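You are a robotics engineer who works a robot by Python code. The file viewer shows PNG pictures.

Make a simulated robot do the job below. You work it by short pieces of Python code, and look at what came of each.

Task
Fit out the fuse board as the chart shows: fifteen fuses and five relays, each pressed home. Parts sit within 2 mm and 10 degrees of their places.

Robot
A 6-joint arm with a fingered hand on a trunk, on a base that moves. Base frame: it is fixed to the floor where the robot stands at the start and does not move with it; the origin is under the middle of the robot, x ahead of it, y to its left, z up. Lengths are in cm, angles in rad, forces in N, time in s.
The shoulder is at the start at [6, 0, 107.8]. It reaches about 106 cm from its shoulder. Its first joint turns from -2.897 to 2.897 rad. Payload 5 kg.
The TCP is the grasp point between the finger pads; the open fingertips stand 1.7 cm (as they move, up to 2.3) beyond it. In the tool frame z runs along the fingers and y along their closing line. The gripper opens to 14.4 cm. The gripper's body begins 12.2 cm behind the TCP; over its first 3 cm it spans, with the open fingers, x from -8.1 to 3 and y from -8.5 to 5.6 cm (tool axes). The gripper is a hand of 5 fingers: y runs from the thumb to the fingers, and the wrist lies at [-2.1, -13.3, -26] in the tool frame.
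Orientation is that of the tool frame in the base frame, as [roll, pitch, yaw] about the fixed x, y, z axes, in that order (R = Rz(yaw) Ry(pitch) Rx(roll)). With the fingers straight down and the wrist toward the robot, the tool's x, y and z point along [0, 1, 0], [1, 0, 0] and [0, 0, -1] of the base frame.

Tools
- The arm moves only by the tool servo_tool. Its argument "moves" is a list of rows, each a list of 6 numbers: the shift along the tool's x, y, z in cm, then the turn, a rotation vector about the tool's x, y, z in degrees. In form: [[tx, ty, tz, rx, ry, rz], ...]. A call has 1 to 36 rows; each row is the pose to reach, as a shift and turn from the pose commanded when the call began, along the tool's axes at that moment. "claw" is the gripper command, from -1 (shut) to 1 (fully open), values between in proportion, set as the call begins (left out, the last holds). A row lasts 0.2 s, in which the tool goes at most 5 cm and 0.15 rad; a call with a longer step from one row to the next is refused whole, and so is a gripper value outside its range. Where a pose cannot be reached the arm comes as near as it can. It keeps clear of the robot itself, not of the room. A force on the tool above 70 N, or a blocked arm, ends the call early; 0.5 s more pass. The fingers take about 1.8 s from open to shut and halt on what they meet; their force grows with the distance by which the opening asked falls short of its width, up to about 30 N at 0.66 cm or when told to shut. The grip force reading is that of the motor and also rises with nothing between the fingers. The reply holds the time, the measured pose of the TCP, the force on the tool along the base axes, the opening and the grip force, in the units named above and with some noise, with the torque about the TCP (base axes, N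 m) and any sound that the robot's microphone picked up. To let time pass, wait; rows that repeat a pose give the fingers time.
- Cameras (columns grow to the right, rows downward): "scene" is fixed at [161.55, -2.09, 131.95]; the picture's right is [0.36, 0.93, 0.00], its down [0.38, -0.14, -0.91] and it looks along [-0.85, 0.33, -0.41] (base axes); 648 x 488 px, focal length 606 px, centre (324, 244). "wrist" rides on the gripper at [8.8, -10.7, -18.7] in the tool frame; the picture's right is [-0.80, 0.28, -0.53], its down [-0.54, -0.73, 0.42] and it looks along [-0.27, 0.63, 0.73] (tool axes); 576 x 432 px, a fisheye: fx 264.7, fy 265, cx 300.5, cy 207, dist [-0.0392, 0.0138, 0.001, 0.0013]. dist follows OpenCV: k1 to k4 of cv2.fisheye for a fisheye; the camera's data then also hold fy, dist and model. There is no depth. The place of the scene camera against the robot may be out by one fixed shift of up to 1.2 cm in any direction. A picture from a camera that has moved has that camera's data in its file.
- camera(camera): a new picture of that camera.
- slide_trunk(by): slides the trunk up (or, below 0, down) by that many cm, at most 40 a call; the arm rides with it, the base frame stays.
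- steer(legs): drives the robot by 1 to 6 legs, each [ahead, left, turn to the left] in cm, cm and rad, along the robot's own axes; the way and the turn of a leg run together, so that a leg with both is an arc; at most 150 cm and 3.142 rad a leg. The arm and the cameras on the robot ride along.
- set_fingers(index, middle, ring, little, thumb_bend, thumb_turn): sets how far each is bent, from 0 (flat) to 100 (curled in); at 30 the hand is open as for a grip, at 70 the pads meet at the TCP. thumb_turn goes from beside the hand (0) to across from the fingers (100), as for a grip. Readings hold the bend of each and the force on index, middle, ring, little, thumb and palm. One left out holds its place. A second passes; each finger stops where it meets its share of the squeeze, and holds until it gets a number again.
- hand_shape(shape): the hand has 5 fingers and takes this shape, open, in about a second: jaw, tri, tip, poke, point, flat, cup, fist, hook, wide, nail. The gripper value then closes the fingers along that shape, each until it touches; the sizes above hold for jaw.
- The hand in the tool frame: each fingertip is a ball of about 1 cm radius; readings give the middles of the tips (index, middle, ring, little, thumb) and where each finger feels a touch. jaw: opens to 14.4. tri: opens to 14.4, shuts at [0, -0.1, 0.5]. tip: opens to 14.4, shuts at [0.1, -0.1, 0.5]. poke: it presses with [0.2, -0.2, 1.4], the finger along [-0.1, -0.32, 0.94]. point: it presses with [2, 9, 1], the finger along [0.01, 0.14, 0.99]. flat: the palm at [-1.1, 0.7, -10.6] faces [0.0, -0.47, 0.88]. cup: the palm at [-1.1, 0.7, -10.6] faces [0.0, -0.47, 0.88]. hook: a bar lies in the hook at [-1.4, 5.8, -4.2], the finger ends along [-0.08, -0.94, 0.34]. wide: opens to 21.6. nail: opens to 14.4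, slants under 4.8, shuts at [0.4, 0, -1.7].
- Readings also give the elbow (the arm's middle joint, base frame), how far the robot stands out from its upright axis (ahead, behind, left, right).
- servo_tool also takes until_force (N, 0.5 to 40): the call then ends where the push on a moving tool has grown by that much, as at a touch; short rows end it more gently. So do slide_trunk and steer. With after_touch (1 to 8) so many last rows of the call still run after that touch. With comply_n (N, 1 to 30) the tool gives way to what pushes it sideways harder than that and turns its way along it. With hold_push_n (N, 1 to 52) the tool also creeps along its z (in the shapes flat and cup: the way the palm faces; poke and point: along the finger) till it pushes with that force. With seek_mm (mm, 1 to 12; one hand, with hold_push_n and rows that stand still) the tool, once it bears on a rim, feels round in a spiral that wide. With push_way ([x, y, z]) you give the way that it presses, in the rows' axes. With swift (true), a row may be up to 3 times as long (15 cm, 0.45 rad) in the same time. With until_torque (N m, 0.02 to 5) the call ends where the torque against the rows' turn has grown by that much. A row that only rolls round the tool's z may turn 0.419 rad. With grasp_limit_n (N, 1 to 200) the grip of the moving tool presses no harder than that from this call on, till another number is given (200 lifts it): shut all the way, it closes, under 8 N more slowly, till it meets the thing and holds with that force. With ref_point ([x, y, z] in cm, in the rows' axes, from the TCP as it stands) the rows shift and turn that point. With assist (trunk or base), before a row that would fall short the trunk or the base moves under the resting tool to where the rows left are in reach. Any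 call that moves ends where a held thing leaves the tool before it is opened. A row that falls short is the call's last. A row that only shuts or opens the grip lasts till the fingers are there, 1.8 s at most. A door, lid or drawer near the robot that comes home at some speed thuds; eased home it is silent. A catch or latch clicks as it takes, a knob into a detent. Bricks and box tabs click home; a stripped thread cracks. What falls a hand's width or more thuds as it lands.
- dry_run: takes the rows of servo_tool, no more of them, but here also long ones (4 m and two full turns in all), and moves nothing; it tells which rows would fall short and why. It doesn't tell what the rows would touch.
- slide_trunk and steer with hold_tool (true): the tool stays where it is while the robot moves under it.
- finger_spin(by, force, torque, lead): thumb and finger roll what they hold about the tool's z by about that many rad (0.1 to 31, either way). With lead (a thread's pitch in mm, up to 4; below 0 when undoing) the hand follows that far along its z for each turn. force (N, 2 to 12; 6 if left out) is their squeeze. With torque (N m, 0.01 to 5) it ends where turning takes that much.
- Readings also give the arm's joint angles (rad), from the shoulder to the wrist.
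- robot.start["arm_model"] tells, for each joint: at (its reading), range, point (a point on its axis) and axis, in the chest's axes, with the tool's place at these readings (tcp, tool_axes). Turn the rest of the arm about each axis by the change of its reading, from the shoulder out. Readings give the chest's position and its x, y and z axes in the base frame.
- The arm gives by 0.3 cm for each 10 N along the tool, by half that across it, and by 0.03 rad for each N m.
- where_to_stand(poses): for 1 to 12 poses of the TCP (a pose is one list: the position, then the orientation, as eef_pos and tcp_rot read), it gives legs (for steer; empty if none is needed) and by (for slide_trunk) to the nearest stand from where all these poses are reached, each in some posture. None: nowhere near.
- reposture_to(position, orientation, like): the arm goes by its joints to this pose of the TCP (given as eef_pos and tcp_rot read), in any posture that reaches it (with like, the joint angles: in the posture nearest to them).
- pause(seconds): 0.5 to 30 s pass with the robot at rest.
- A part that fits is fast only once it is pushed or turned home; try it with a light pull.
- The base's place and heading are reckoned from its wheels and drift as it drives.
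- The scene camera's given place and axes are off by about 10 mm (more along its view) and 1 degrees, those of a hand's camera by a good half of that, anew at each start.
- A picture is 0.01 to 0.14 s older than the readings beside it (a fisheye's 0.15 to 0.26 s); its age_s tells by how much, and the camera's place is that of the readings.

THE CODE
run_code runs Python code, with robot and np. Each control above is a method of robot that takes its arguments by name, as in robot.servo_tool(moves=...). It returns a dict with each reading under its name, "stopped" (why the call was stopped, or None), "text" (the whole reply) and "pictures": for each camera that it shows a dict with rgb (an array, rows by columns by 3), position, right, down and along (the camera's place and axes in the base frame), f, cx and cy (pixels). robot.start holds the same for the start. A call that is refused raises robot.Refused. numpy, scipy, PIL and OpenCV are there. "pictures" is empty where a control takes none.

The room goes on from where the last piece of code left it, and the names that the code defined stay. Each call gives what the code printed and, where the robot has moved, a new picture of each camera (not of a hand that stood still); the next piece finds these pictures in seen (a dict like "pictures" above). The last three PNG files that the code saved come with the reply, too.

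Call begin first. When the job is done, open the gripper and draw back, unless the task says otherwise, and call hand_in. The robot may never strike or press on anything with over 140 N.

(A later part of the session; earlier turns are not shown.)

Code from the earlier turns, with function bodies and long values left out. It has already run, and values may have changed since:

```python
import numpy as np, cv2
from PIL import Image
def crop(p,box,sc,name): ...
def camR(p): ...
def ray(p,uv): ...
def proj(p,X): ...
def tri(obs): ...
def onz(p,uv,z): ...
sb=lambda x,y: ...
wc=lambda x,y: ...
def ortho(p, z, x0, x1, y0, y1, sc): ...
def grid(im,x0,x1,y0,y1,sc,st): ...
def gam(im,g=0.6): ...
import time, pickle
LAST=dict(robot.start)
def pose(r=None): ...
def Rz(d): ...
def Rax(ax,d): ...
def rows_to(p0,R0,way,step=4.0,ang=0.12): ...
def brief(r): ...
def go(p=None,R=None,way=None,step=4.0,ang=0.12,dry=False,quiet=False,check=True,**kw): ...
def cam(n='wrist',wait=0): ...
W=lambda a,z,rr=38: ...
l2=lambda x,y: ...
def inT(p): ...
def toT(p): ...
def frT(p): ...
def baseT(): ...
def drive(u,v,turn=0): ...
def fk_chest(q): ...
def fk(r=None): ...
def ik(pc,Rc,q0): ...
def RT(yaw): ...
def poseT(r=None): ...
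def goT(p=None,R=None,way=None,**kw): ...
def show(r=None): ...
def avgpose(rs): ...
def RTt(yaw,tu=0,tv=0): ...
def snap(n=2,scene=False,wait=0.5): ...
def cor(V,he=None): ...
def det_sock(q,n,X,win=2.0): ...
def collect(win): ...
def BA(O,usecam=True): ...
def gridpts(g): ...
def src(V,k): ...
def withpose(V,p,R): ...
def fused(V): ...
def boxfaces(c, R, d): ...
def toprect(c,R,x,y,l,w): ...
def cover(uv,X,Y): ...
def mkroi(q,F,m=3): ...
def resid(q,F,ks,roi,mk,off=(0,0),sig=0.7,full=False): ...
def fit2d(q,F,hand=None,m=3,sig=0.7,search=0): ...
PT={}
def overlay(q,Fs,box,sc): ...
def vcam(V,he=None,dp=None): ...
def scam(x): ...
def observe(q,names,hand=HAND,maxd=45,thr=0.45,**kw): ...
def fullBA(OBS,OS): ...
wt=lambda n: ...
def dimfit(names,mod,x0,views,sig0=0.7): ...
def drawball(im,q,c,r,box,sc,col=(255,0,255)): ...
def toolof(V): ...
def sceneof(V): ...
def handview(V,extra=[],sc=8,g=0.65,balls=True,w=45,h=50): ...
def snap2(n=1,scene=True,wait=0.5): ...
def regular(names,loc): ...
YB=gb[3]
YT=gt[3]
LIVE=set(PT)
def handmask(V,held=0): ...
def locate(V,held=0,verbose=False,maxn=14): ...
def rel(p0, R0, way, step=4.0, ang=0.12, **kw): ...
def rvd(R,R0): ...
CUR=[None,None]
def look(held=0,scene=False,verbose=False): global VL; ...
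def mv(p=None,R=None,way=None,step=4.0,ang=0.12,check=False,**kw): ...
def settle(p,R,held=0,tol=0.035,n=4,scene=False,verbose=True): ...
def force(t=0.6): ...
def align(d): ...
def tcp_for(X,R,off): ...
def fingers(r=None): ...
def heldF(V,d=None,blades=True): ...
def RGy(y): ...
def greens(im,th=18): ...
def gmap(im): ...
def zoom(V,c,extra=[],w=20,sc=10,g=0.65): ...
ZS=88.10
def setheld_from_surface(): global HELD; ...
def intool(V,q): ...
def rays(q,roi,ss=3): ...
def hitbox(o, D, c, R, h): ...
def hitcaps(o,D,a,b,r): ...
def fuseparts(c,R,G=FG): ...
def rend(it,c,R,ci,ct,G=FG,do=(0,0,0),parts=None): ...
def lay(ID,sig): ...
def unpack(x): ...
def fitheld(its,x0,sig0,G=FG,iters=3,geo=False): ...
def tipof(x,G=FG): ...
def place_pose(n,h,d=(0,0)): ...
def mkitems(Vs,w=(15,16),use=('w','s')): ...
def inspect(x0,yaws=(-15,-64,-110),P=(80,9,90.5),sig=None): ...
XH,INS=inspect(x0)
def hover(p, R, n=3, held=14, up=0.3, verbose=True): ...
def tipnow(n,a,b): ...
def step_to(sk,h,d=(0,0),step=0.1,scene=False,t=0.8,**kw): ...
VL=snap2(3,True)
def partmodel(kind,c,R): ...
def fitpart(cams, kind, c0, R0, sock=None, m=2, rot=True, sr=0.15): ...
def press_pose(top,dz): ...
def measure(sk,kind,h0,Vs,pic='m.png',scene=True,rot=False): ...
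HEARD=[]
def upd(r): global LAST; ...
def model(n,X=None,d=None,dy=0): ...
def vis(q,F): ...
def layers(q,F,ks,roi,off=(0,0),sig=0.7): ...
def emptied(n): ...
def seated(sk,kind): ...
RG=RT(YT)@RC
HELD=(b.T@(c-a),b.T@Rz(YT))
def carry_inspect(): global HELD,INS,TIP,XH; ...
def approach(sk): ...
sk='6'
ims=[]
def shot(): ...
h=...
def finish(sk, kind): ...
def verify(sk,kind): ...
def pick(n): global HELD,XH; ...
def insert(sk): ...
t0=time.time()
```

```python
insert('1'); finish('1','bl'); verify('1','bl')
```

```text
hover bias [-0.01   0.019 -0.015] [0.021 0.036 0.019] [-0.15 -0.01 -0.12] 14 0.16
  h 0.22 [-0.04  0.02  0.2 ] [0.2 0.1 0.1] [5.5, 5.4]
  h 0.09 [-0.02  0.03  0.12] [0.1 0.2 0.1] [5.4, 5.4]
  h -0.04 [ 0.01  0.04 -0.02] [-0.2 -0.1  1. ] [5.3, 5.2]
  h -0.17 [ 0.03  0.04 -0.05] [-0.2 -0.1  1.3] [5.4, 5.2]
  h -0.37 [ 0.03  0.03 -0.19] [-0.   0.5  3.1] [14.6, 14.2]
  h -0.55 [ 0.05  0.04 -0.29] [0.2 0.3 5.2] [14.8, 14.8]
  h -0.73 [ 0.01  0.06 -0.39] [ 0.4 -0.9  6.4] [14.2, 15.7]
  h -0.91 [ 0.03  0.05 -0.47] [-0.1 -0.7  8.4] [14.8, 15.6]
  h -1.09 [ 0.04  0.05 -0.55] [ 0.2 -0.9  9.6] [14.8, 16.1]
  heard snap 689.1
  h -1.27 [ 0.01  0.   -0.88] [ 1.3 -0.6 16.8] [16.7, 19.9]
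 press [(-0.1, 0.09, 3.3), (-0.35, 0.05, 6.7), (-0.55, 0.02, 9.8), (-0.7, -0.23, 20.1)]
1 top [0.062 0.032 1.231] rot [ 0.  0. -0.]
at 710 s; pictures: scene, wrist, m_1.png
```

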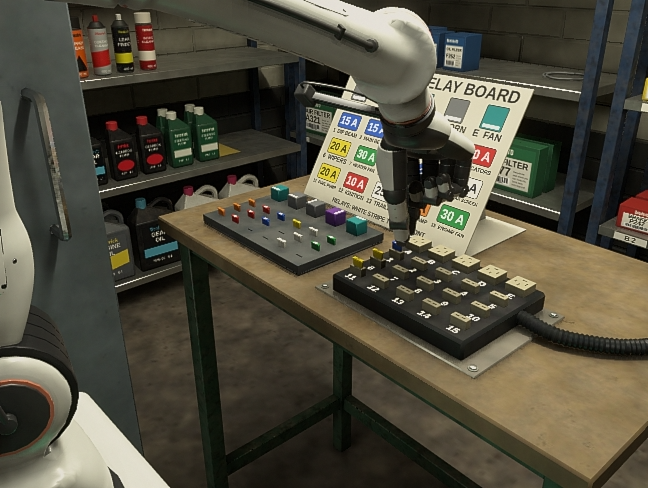

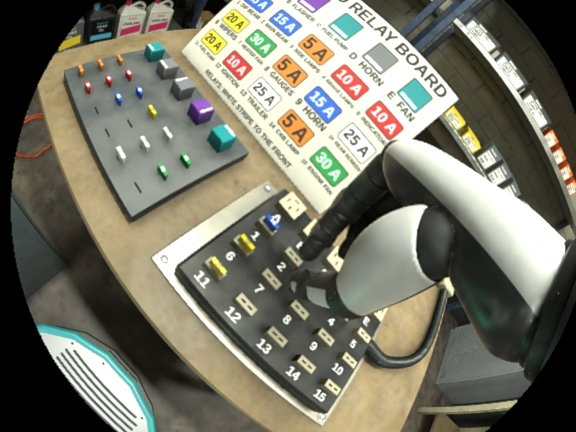

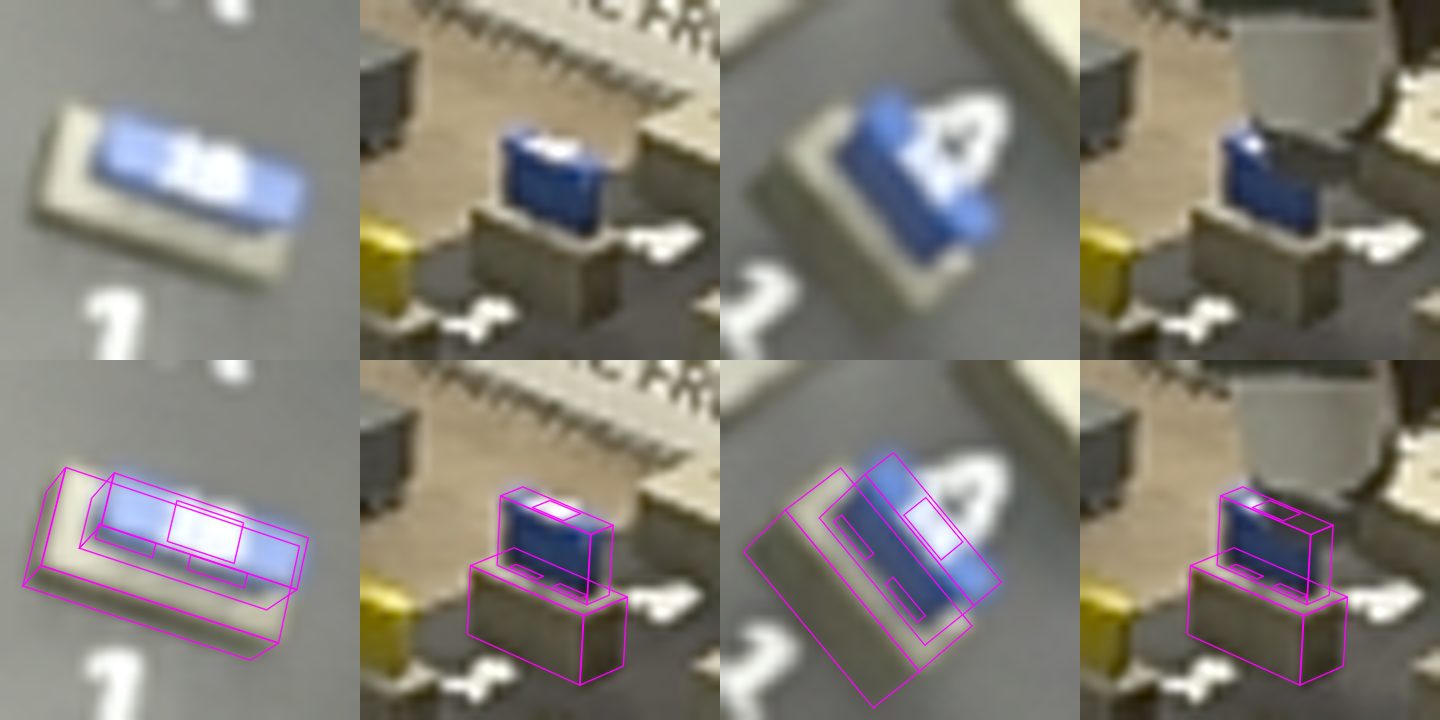

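```python
def dofuse(n,sk):
    pick(n); x0=XH.copy(); carry_inspect(); ang=np.degrees(XH[3:6]/2)
    assert -4<ang[0]<14 and abs(ang[1])<6 and -10<ang[2]<2 and np.abs(XH[:3]-x0[:3]).max()<0.22,'odd hold'
    insert(sk); finish(sk,n[:2]); c=verify(sk,n[:2])
dofuse('bl1','2')
```

```text
bl1 at fuse 0 [ 0.02 -0.01 -0.05] [ 0.1 -0.1  0.6] 9 0.12
 shut [0.14 0.01 0.53] gap 0.08 gf 2.8 ff [2.4, 3.3] tips [ 0.18  1.    0.67  0.01 -1.25  0.5 ] touch [[0.24, 0.25, 0.65], [0.19, -0.7, 0.8]]
 stood None 89.85 [ 0.  -0.4  0.1] gap 0.08 gf 2.7 ff [2.2, 2.3] tips [ 0.18  1.    0.67 -0.03 -1.16  0.39] touch [[0.02, 0.14, 0.27], [0.15, -0.29, 0.34]]
 up [ 0.14  0.03 -0.1 ] gap 0.12 gf 5.3 ff [4.6, 4.7] tips [ 0.16  0.9   0.61  0.03 -1.09  0.37] touch [[0.29, 0.19, 0.42], [0.06, -0.19, 0.34]]
 carried None gap 0.03 gf 5.1 ff [4.3, 4.3] tips [ 0.16  0.9   0.61  0.05 -1.22  0.39] touch [[0.2, 0.18, 0.43], [0.19, -0.26, 0.42]]
held [ 0.19   0.002 -0.178] [ 5.188  0.66  -4.207] tip [ 0.205 -0.162  1.614] [ 0.183  0.777  0.529  0.089 -1.091  0.416] [ 0.003  0.002  0.008 -0.059  0.029 -0.004  0.029  0.041  0.005  0.002]
gap 0.03 gf 5.2 ff [4.2, 4.4] tips [ 0.16  0.9   0.61 -0.06 -1.2   0.46] touch [[0.1, 0.16, 0.41], [0.16, -0.28, 0.43]]
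hover bias [-0.041 -0.079  0.039] [0.036 0.013 0.01 ] [-0.4   0.04 -0.02] 14 0.14
  h 0.22 [ 0.03 -0.06  0.22] [0.2 0.5 0.6] [5.2, 4.7]
  h 0.09 [ 0.06 -0.01  0.12] [ 0.  -0.1  1. ] [5.1, 4.9]
  h -0.04 [0.06 0.02 0.03] [-0.1 -0.9  2.4] [4.8, 5.2]
  h -0.24 [ 0.08  0.05 -0.1 ] [ 0.4 -0.7  4.8] [12.7, 13.6]
  h -0.42 [ 0.08  0.07 -0.18] [-0.3 -0.8  6.1] [12.8, 14.0]
  h -0.60 [ 0.06  0.07 -0.29] [-0.5 -1.5  7.7] [12.9, 14.6]
  h -0.78 [ 0.07  0.07 -0.35] [-0.3 -2.   9.8] [12.9, 15.0]
  h -0.96 [ 0.08  0.06 -0.5 ] [-0.7 -1.6  9.6] [13.0, 15.7]
  heard snap 769.0
  h -1.14 [-0.02  0.06 -0.69] [ 2.9 -3.9 16.4] [14.7, 20.5]
 press [(-0.1, 0.02, 3.5), (-0.35, -0.06, 6.1), (-0.55, -0.08, 7.9), (-0.7, -0.21, 9.9), (-0.85, -0.26, 17.4)]
2 top [0.066 0.012 1.269] rot [-0.  0. -0.]
at 791 s; pictures: scene, wrist, pick.png, held.png, m_2.png
```

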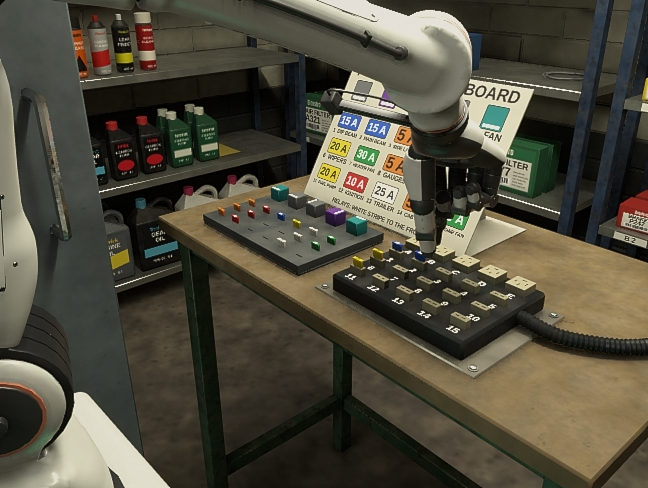

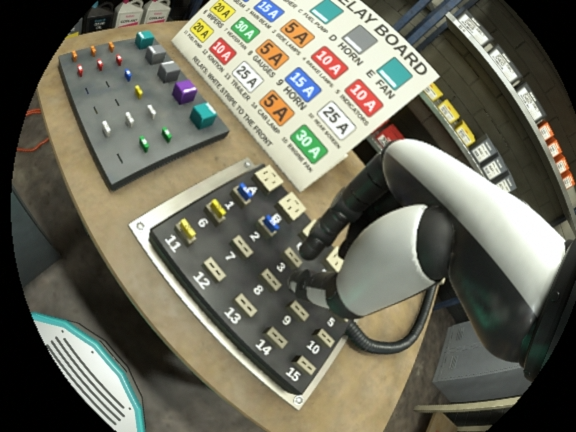

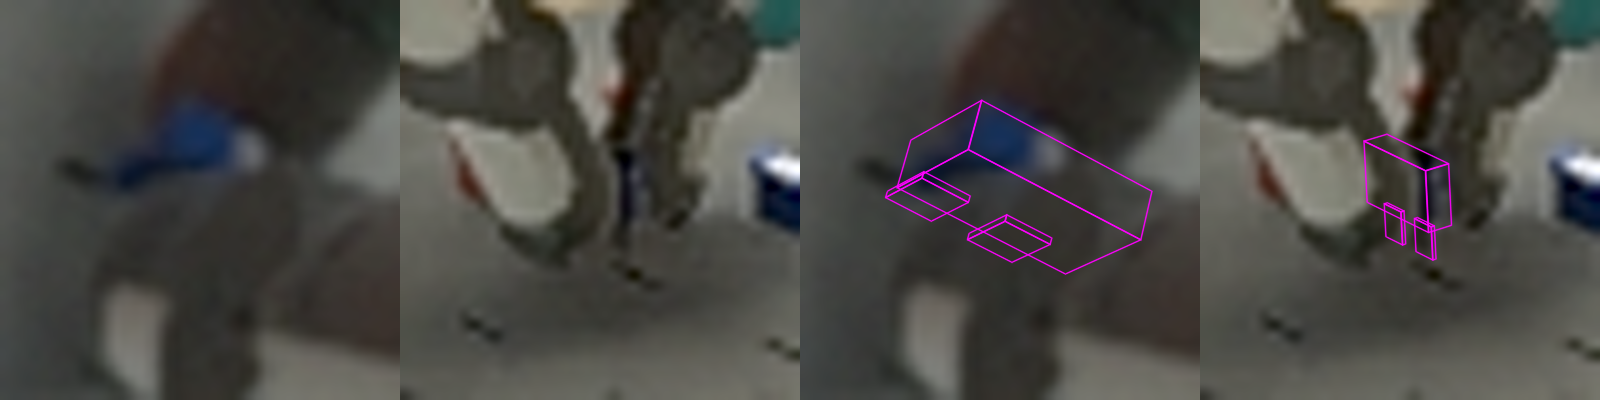

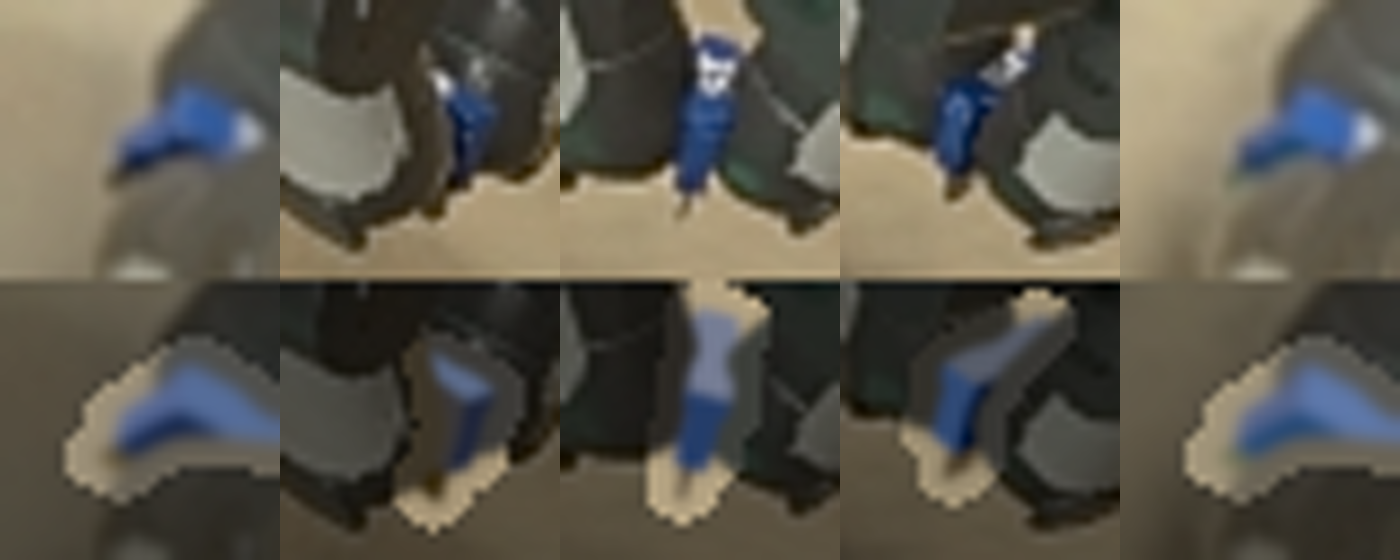

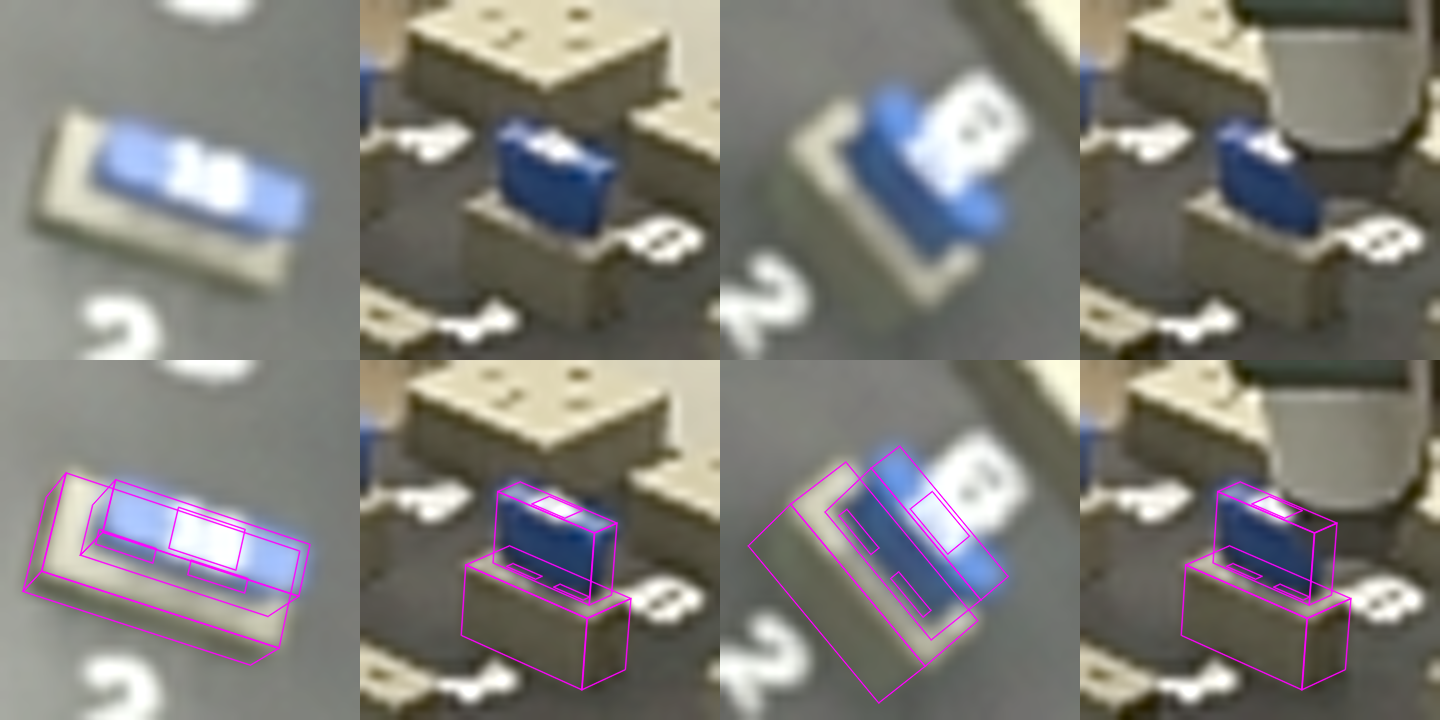

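```python
dofuse('bl2','9')
dofuse('re0','12')
```

```text
bl2 at fuse 0 [-0.01  0.03 -0.06] [-0.2  0.3  0.1] 13 0.13
 shut [ 0.11 -0.02  0.52] gap 0.39 gf 3.1 ff [2.8, 2.8] tips [ 0.27  1.29  0.63 -0.01 -1.04  0.45] touch [[0.18, 0.38, 0.46], [0.09, -0.3, 0.54]]
 stood None 89.92 [-0.  -0.1  0.6] gap 0.32 gf 3.2 ff [2.6, 2.7] tips [ 0.16  1.14  0.63 -0.01 -1.04  0.45] touch [[0.06, 0.44, 0.27], [0.09, -0.09, 0.31]]
 up [ 0.11 -0.01 -0.03] gap 0.02 gf 4.8 ff [5.0, 4.9] tips [ 0.19  1.    0.56  0.09 -1.1   0.32] touch [[0.23, 0.28, 0.27], [0.1, -0.22, 0.23]]
 carried None gap 0.03 gf 4.7 ff [4.9, 5.0] tips [ 0.19  1.    0.56 -0.01 -1.13  0.41] touch [[0.11, 0.23, 0.32], [0.09, -0.24, 0.31]]
held [ 0.192  0.085 -0.027] [ 3.618 -0.277 -2.687] tip [ 0.18  -0.029  1.769] [ 0.184  0.918  0.519  0.114 -1.012  0.418] [-0.008  0.009 -0.002 -0.04   0.006 -0.017  0.042  0.01   0.002  0.004]
gap 0.04 gf 5.0 ff [5.1, 5.1] tips [ 0.19  1.    0.56 -0.04 -0.92  0.37] touch [[0.04, 0.27, 0.32], [0.06, -0.24, 0.3]]
hover bias [-0.007 -0.01  -0.028] [0.024 0.038 0.021] [-0.15  0.33 -0.03] 14 0.13
  h 0.22 [0.03 0.07 0.27] [0.2 0.  0.3] [4.6, 4.7]
  h 0.09 [0.02 0.04 0.15] [ 0.2 -0.4  0.8] [4.5, 4.9]
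  h -0.04 [0.   0.02 0.05] [0.2 0.1 1.8] [4.7, 4.9]
  h -0.17 [-0.01  0.06 -0.04] [ 0.2 -0.1  2.6] [4.5, 5.2]
  h -0.37 [-0.    0.06 -0.16] [ 0.5 -0.3  4.3] [13.9, 14.4]
  h -0.55 [-0.01  0.06 -0.21] [ 0.4 -0.8  5.5] [13.9, 14.8]
  h -0.73 [ 0.    0.03 -0.32] [-0.3  0.6  7. ] [14.9, 14.1]
  h -0.91 [ 0.01  0.05 -0.42] [ 0.2 -0.4  8.3] [14.5, 15.1]
  h -1.09 [ 0.02  0.05 -0.63] [-0.1 -0.6  8.6] [14.5, 15.6]
  heard snap 850.3
  h -1.27 [ 0.06  0.05 -0.71] [-0.8 -0.5  9.7] [14.5, 16.0]
 press [(-0.1, 0.06, 3.3), (-0.35, 0.03, 6.8), (-0.55, -0.18, 9.0), (-0.7, -0.22, 11.8), (-0.85, -0.25, 20.7)]
9 top [ 0.017 -0.003  1.246] rot [-0.  0. -0.]
re0 at fuse 0 [ 0.01 -0.02 -0.04] [-0.3 -0.3  1.2] 5 0.06
 shut [0.13 0.02 0.54] gap 0.03 gf 2.5 ff [2.5, 3.5] tips [ 0.19  1.03  0.6  -0.04 -1.34  0.6 ] touch [[0.11, 0.09, 0.73], [0.12, -0.78, 0.86]]
 stood None 89.91 [0.2 0.1 0.4] gap 0.36 gf 2.4 ff [1.9, 1.9] tips [ 0.14  0.95  0.66  0.04 -1.21  0.25] touch [[0.15, 0.21, 0.32], [0.06, -0.29, 0.37]]
 up [ 0.13  0.03 -0.04] gap 0.00 gf 4.7 ff [4.9, 4.9] tips [ 0.14  0.95  0.66  0.04 -1.08  0.4 ] touch [[-0.02, 0.26, 0.31], [0.18, -0.28, 0.38]]
 carried None gap 0.00 gf 5.3 ff [4.7, 4.8] tips [ 0.25  0.79  0.65 -0.05 -1.16  0.52] touch [[0.06, 0.09, 0.37], [0.14, -0.39, 0.37]]
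held [ 0.21  -0.098 -0.105] [ 4.812 -0.503 -7.557] tip [ 0.184 -0.248  1.688] [ 0.182  0.648  0.549  0.07  -1.141  0.44 ] [-0.003 -0.     0.007 -0.069  0.046  0.008 -0.014  0.057  0.008 -0.004]
gap 0.00 gf 4.8 ff [4.7, 4.7] tips [ 0.25  0.79  0.65  0.07 -1.23  0.33] touch [[0.19, 0.07, 0.44], [0.11, -0.31, 0.38]]
hover bias [ 0.007  0.012 -0.043] [0.015 0.009 0.014] [-0.12 -0.01 -0.23] 14 0.13
  h 0.22 [-0.03  0.02  0.24] [-0.1 -0.3  0.2] [5.1, 5.0]
  h 0.09 [0.04 0.04 0.14] [-0.  -1.2  0.6] [4.9, 6.0]
  h -0.04 [ 0.08 -0.01  0.06] [ 0.1 -0.7  1.3] [5.1, 5.7]
  h -0.17 [ 0.04  0.01 -0.02] [ 0.2 -1.1  2.7] [5.0, 6.1]
  h -0.37 [ 0.03  0.02 -0.12] [ 1.3 -2.   4.7] [12.0, 14.8]
  h -0.55 [ 0.01  0.03 -0.2 ] [ 0.4 -2.4  6.5] [12.5, 15.8]
  h -0.73 [-0.01  0.03 -0.31] [ 0.9 -3.2  7.2] [12.6, 16.4]
  heard snap 931.0
  h -0.91 [ 0.05  0.   -0.73] [-0.4 -3.6 14.4] [14.3, 19.5]
 press [(-0.1, -0.01, 2.3), (-0.35, 0.0, 6.8), (-0.55, -0.05, 9.3), (-0.7, -0.24, 19.1)]
12 top [ 0.066 -0.067  1.271] rot [-0.1 -0.  -0. ]
at 952 s; pictures: scene, wrist, pick.png, held.png, m_12.png
```

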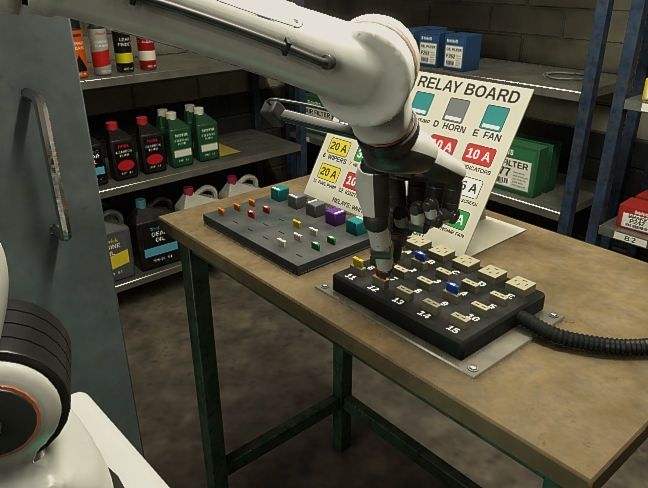

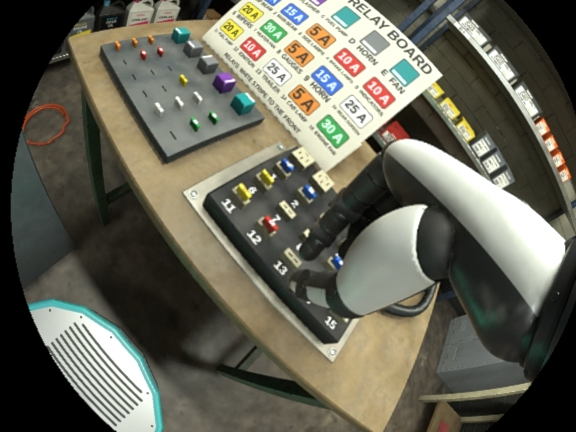

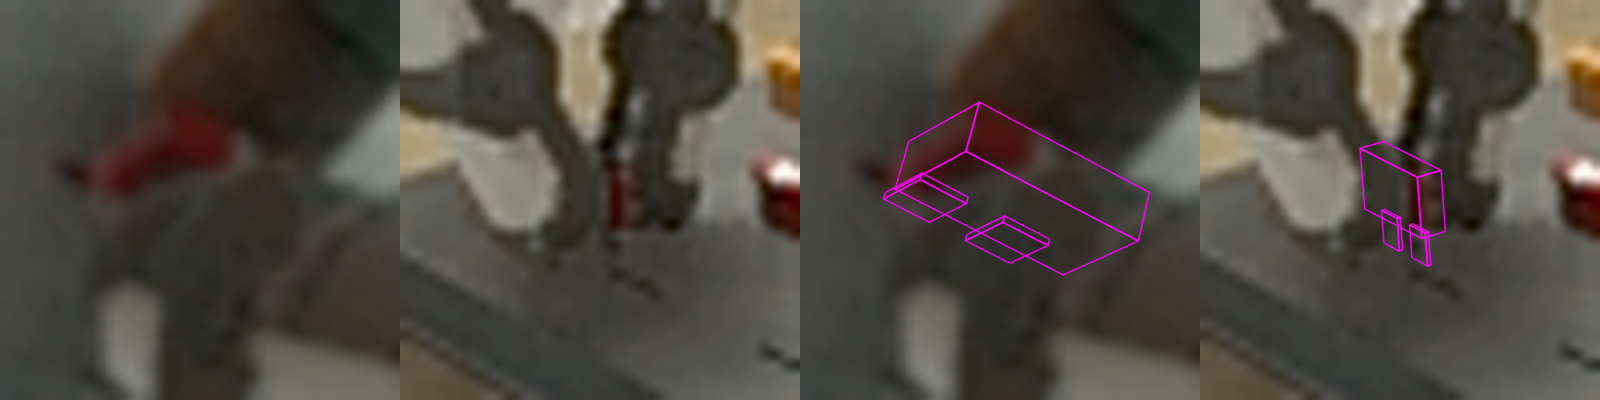

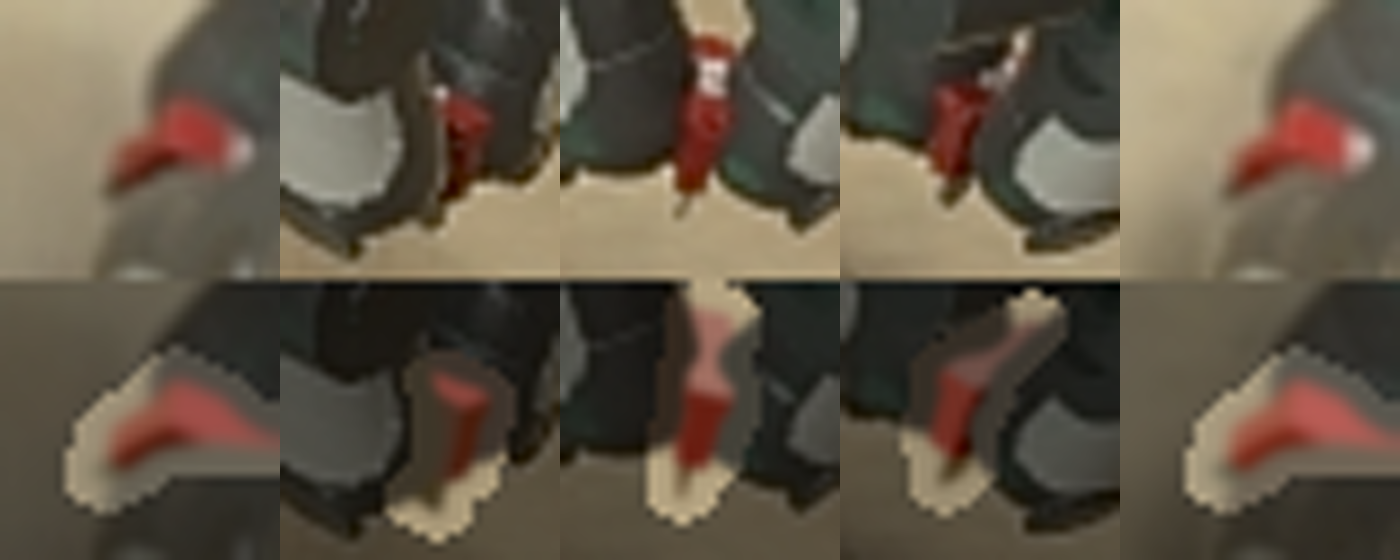

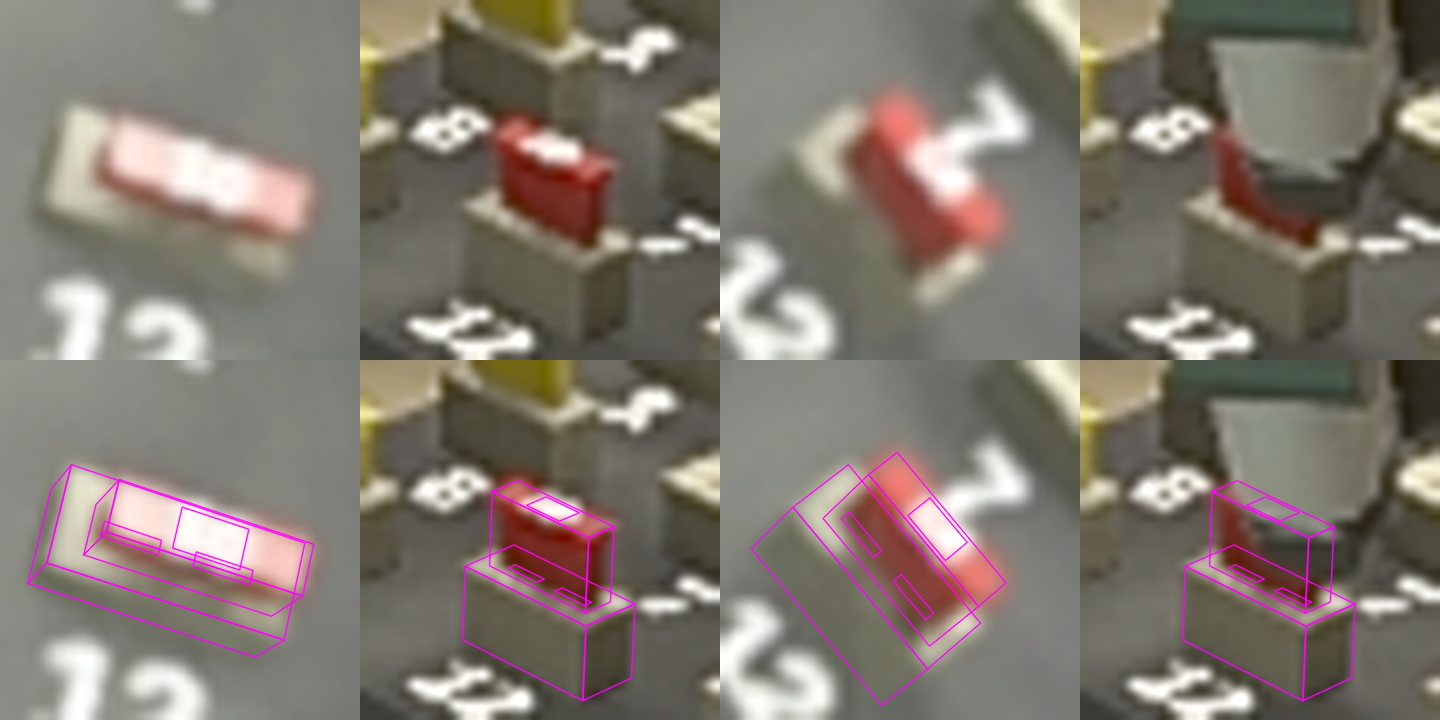

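```python
dofuse('re1','4')
dofuse('re2','5')
```

```text
re1 at fuse 1 [-0.04 -0.   -0.04] [ 0.3 -0.4  0.1] 7 0.15
 shut [0.08 0.01 0.54] gap 0.38 gf 1.9 ff [2.5, 2.5] tips [ 0.22  1.17  0.67 -0.06 -1.22  0.33] touch [[0.11, 0.29, 0.5], [0.18, -0.3, 0.44]]
 stood None 89.85 [ 0.  -0.1  0.1] gap 0.33 gf 2.0 ff [1.8, 1.9] tips [ 0.21  0.95  0.6  -0.06 -1.22  0.33] touch [[0.07, 0.23, 0.28], [0.07, -0.23, 0.35]]
 up [ 0.08  0.02 -0.09] gap 0.00 gf 5.0 ff [4.5, 4.6] tips [ 0.21  0.92  0.67  0.   -1.09  0.38] touch [[0.1, 0.26, 0.38], [0.13, -0.15, 0.26]]
 carried None gap 0.08 gf 4.9 ff [4.9, 4.7] tips [ 0.21  0.92  0.67  0.12 -1.09  0.47] touch [[0.19, 0.23, 0.37], [0.14, -0.18, 0.28]]
held [ 0.135  0.03  -0.157] [ 4.367 -2.405 -3.225] tip [ 0.056 -0.105  1.636] [ 0.187  0.829  0.543  0.086 -1.094  0.393] [-0.004  0.005 -0.01  -0.06   0.015  0.011  0.009  0.056  0.004  0.008]
gap 0.19 gf 5.2 ff [4.6, 4.7] tips [ 0.21  0.92  0.67  0.07 -1.13  0.4 ] touch [[0.17, 0.21, 0.32], [0.11, -0.27, 0.25]]
hover bias [ 0.091 -0.111  0.021] [0.005 0.019 0.022] [-0.24  0.07 -0.18] 14 0.18
  h 0.22 [0.05 0.05 0.23] [-0.6 -0.  -0.2] [4.4, 4.2]
  h 0.09 [ 0.04 -0.01  0.11] [0.2 1.  1.3] [4.8, 4.0]
  h -0.04 [ 0.03  0.01 -0.  ] [0.1 0.8 1.9] [5.0, 4.0]
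  h -0.17 [-0.03  0.03 -0.07] [0.2 0.4 2.9] [4.9, 4.4]
  h -0.37 [ 0.01  0.01 -0.11] [-0.6  1.8  3.6] [13.7, 12.3]
  h -0.55 [ 0.02  0.01 -0.23] [0.  0.9 5.8] [14.2, 12.4]
  h -0.73 [ 0.02  0.03 -0.33] [0.5 0.6 7.6] [14.0, 13.1]
  h -0.91 [ 0.04  0.02 -0.43] [0.2 0.9 9. ] [14.9, 13.6]
  heard snap 1012.8
  h -1.09 [ 0.07  0.09 -0.77] [ 0.1 -1.5 16. ] [15.7, 18.4]
 press [(-0.1, 0.03, 3.1), (-0.35, -0.02, 6.2), (-0.55, -0.06, 7.7), (-0.7, -0.13, 17.7)]
4 top [0.088 0.002 1.282] rot [-0. -0. -0.]
re2 at fuse 0 [-0.    0.01  0.03] [0.3 0.1 0.1] 12 0.14
 shut [ 0.12 -0.01  0.61] gap 0.21 gf 2.3 ff [2.6, 2.8] tips [ 0.2   1.01  0.56 -0.03 -1.26  0.35] touch [[0.11, 0.16, 0.71], [0.0, -0.4, 0.77]]
 stood None 89.97 [ 0.1 -0.4 -0.1] gap 0.01 gf 2.6 ff [1.2, 1.2] tips [ 0.36  0.65  0.53  0.17 -0.87  0.25] touch [[0.16, 0.15, 0.29], [0.22, -0.3, 0.38]]
 up [0.12 0.   0.02] gap 0.01 gf 5.5 ff [3.6, 3.5] tips [ 0.22  0.56  0.51 -0.03 -0.91  0.4 ] touch [[0.17, 0.14, 0.38], [0.14, -0.38, 0.34]]
 carried None gap 0.01 gf 5.3 ff [3.3, 3.4] tips [ 0.22  0.78  0.58  0.1  -0.74  0.26] touch [[0.2, 0.17, 0.44], [0.07, -0.21, 0.29]]
held [ 0.168  0.053 -0.15 ] [ 9.93  -0.011 -6.176] tip [ 0.151 -0.256  1.623] [ 0.195  0.587  0.581  0.09  -0.893  0.356] [ 0.     0.001 -0.027 -0.045 -0.     0.012 -0.015  0.039  0.007  0.001]
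gap 0.01 gf 4.8 ff [3.7, 3.6] tips [ 0.33  0.64  0.61  0.13 -0.92  0.34] touch [[0.17, 0.12, 0.45], [0.19, -0.29, 0.29]]
hover bias [-0.066 -0.011 -0.018] [0.004 0.015 0.024] [0.1  0.25 0.03] 14 0.26
  h 0.22 [ 0.   -0.01  0.2 ] [-0.2 -0.2  0.5] [3.7, 4.0]
  h 0.09 [ 0.07 -0.02  0.15] [-0.6 -0.3  0.8] [3.9, 4.1]
  h -0.04 [-0.   -0.05  0.06] [0.2 0.4 2.1] [3.9, 4.0]
  h -0.24 [ 0.05 -0.02 -0.04] [-0.5 -1.   3.4] [11.9, 12.9]
  h -0.42 [ 0.06 -0.02 -0.14] [-0.3 -1.   4.8] [12.3, 13.5]
  h -0.60 [ 0.11 -0.03 -0.21] [ 0.  -1.   6.5] [12.7, 13.5]
  h -0.78 [ 0.04 -0.04 -0.54] [ 2.  -2.6 13.1] [12.9, 21.4]
Traceback (most recent call last):
  File "code65", line 3, in <module>
    dofuse('re2','5')
    ~~~~~~^^^^^^^^^^^
  File "code63", line 5, in dofuse
    insert(sk); finish(sk,n[:2]); c=verify(sk,n[:2])
    ~~~~~~^^^^
  File "code61", line 47, in insert
    look(14,True); Image.fromarray(np.hstack([zoom(VL,PT[sk]+[0,0,0.8],g=0.55),zoom(VL,PT[sk]+[0,0,0.8],[heldF(VL),model(sk)],g=0.55)])).save('a.png'); raise Exception('no snap')
                                                                                                                                                        ^^^^^^^^^^^^^^^^^^^^^^^^^^
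Exception: no snap
at 1095 s; pictures: scene, wrist, pick.png, held.png, a.png
```

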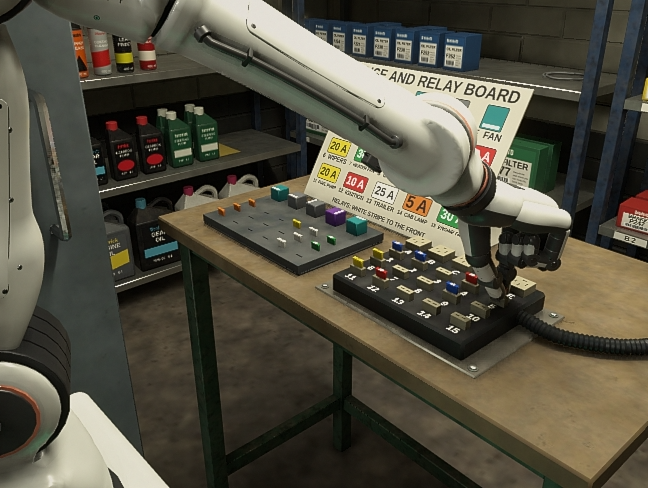

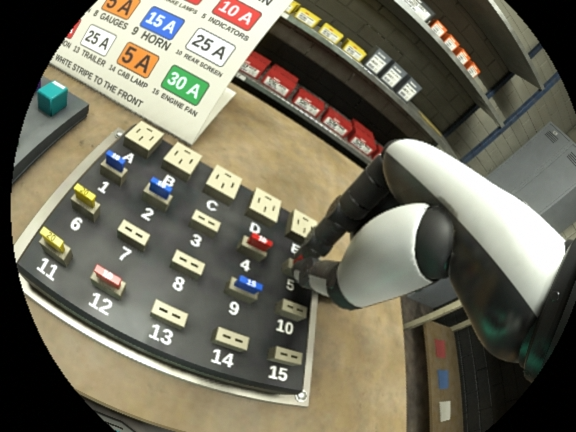

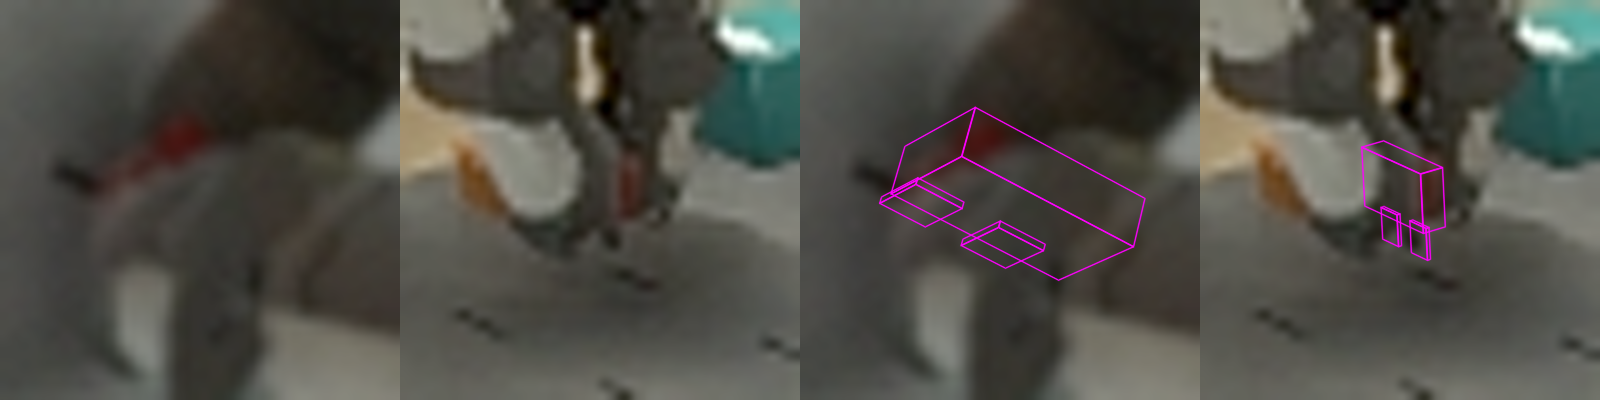

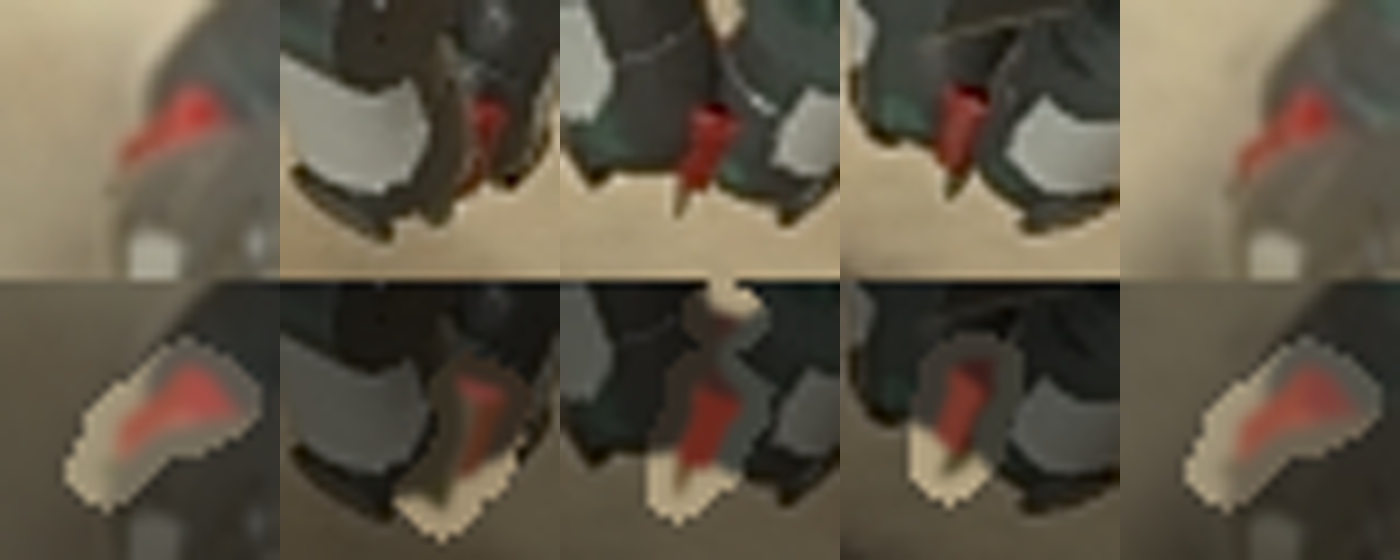

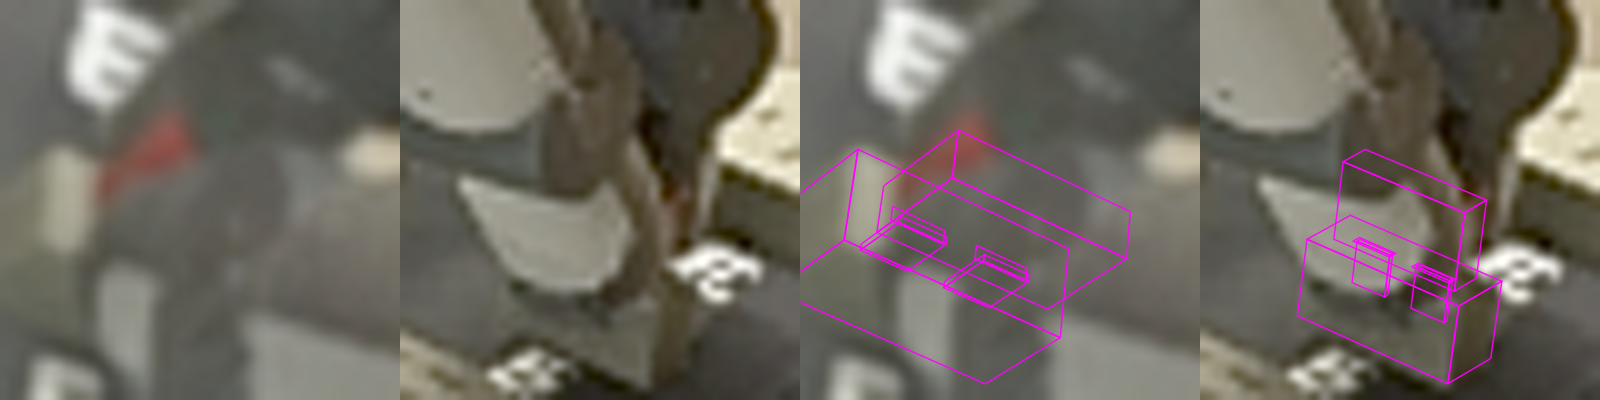

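```python
p,R=place_pose('5',-0.5); CUR[0],CUR[1]=place_pose('5',-0.78); mv(p,R); print(force(),fingers())
mv(claw=-0.85); print(force(),fingers()); a,b=look(14,True)
Image.fromarray(np.hstack([zoom(VL,PT['5']+[0,0,0.8],g=0.55),zoom(VL,PT['5']+[0,0,0.8],[partmodel('re',PT['5']+[0,0,1.55],Rz(YB)),model('5')],g=0.55)])).save('a.png')
```

```text
[ 1.555 -1.675  8.74 ] gap 0.01 gf 13.9 ff [13.7, 19.0] tips [ 0.29  0.56  0.61  0.12 -0.72  0.28] touch [[0.28, 0.21, 0.4], [0.2, -0.33, 0.51]]
[0.035 0.008 0.05 ] gap 1.13 gf 0.1 ff [0.0, 0.0] tips [ 0.18  1.62  0.6   0.   -1.67  0.56] touch None
at 1099 s; pictures: scene, wrist, a.png
```

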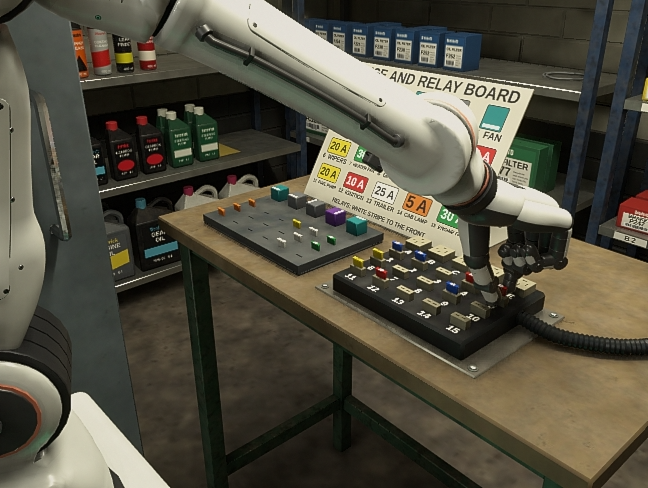

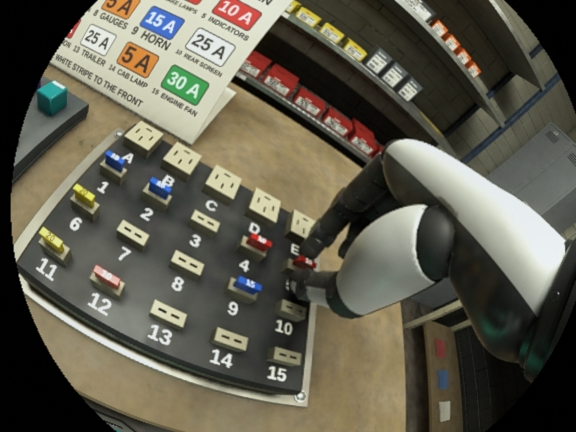

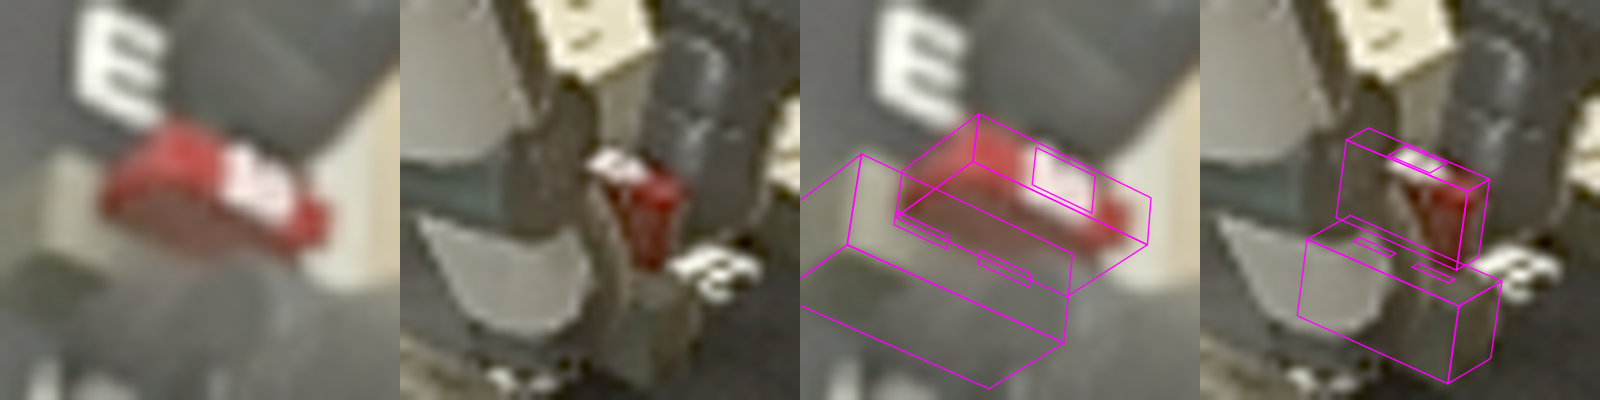

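```python
def finish(sk,kind,release=True):
    if release: p,R=CUR; mv(p+[0,0,0.25],R); mv(claw=-0.85)
    a,b=look(14); mv(a+[0,0,2.6],step=0.5)
    top=PT[sk]+[0,0,1.22]; p,R=press_pose(top,1.2); mv(p,R,step=0.5); mv(claw=-1,grasp_limit_n=8); look(14); mv(p,R)
    log=[]
    for dz in(0.15,-0.1,-0.35,-0.55,-0.7,-0.85,-1.0):
        p,R=press_pose(top,dz); r=mv(p,R,step=0.25); F=force(0.5); log.append((dz,round(float(poseT()[0][2]-p[2]+dz),2),round(float(F[2]),1)))
        if F[2]>16: break
    print(' press',log); mv(p+[0,0,3.5],R,step=0.6); mv(claw=-0.84,grasp_limit_n=3); CUR[0],CUR[1]=poseT()
finish('5','re',release=False); verify('5','re')
```

```text
heard snap 1108.6
 press [(0.15, 0.22, 1.3), (-0.1, 0.16, 4.8), (-0.35, 0.07, 7.7), (-0.55, -0.04, 8.5), (-0.7, -0.32, 17.5)]
5 top [0.006 0.02  1.263] rot [-0. -0. -0.]
at 1119 s; pictures: scene, wrist, m_5.png
```

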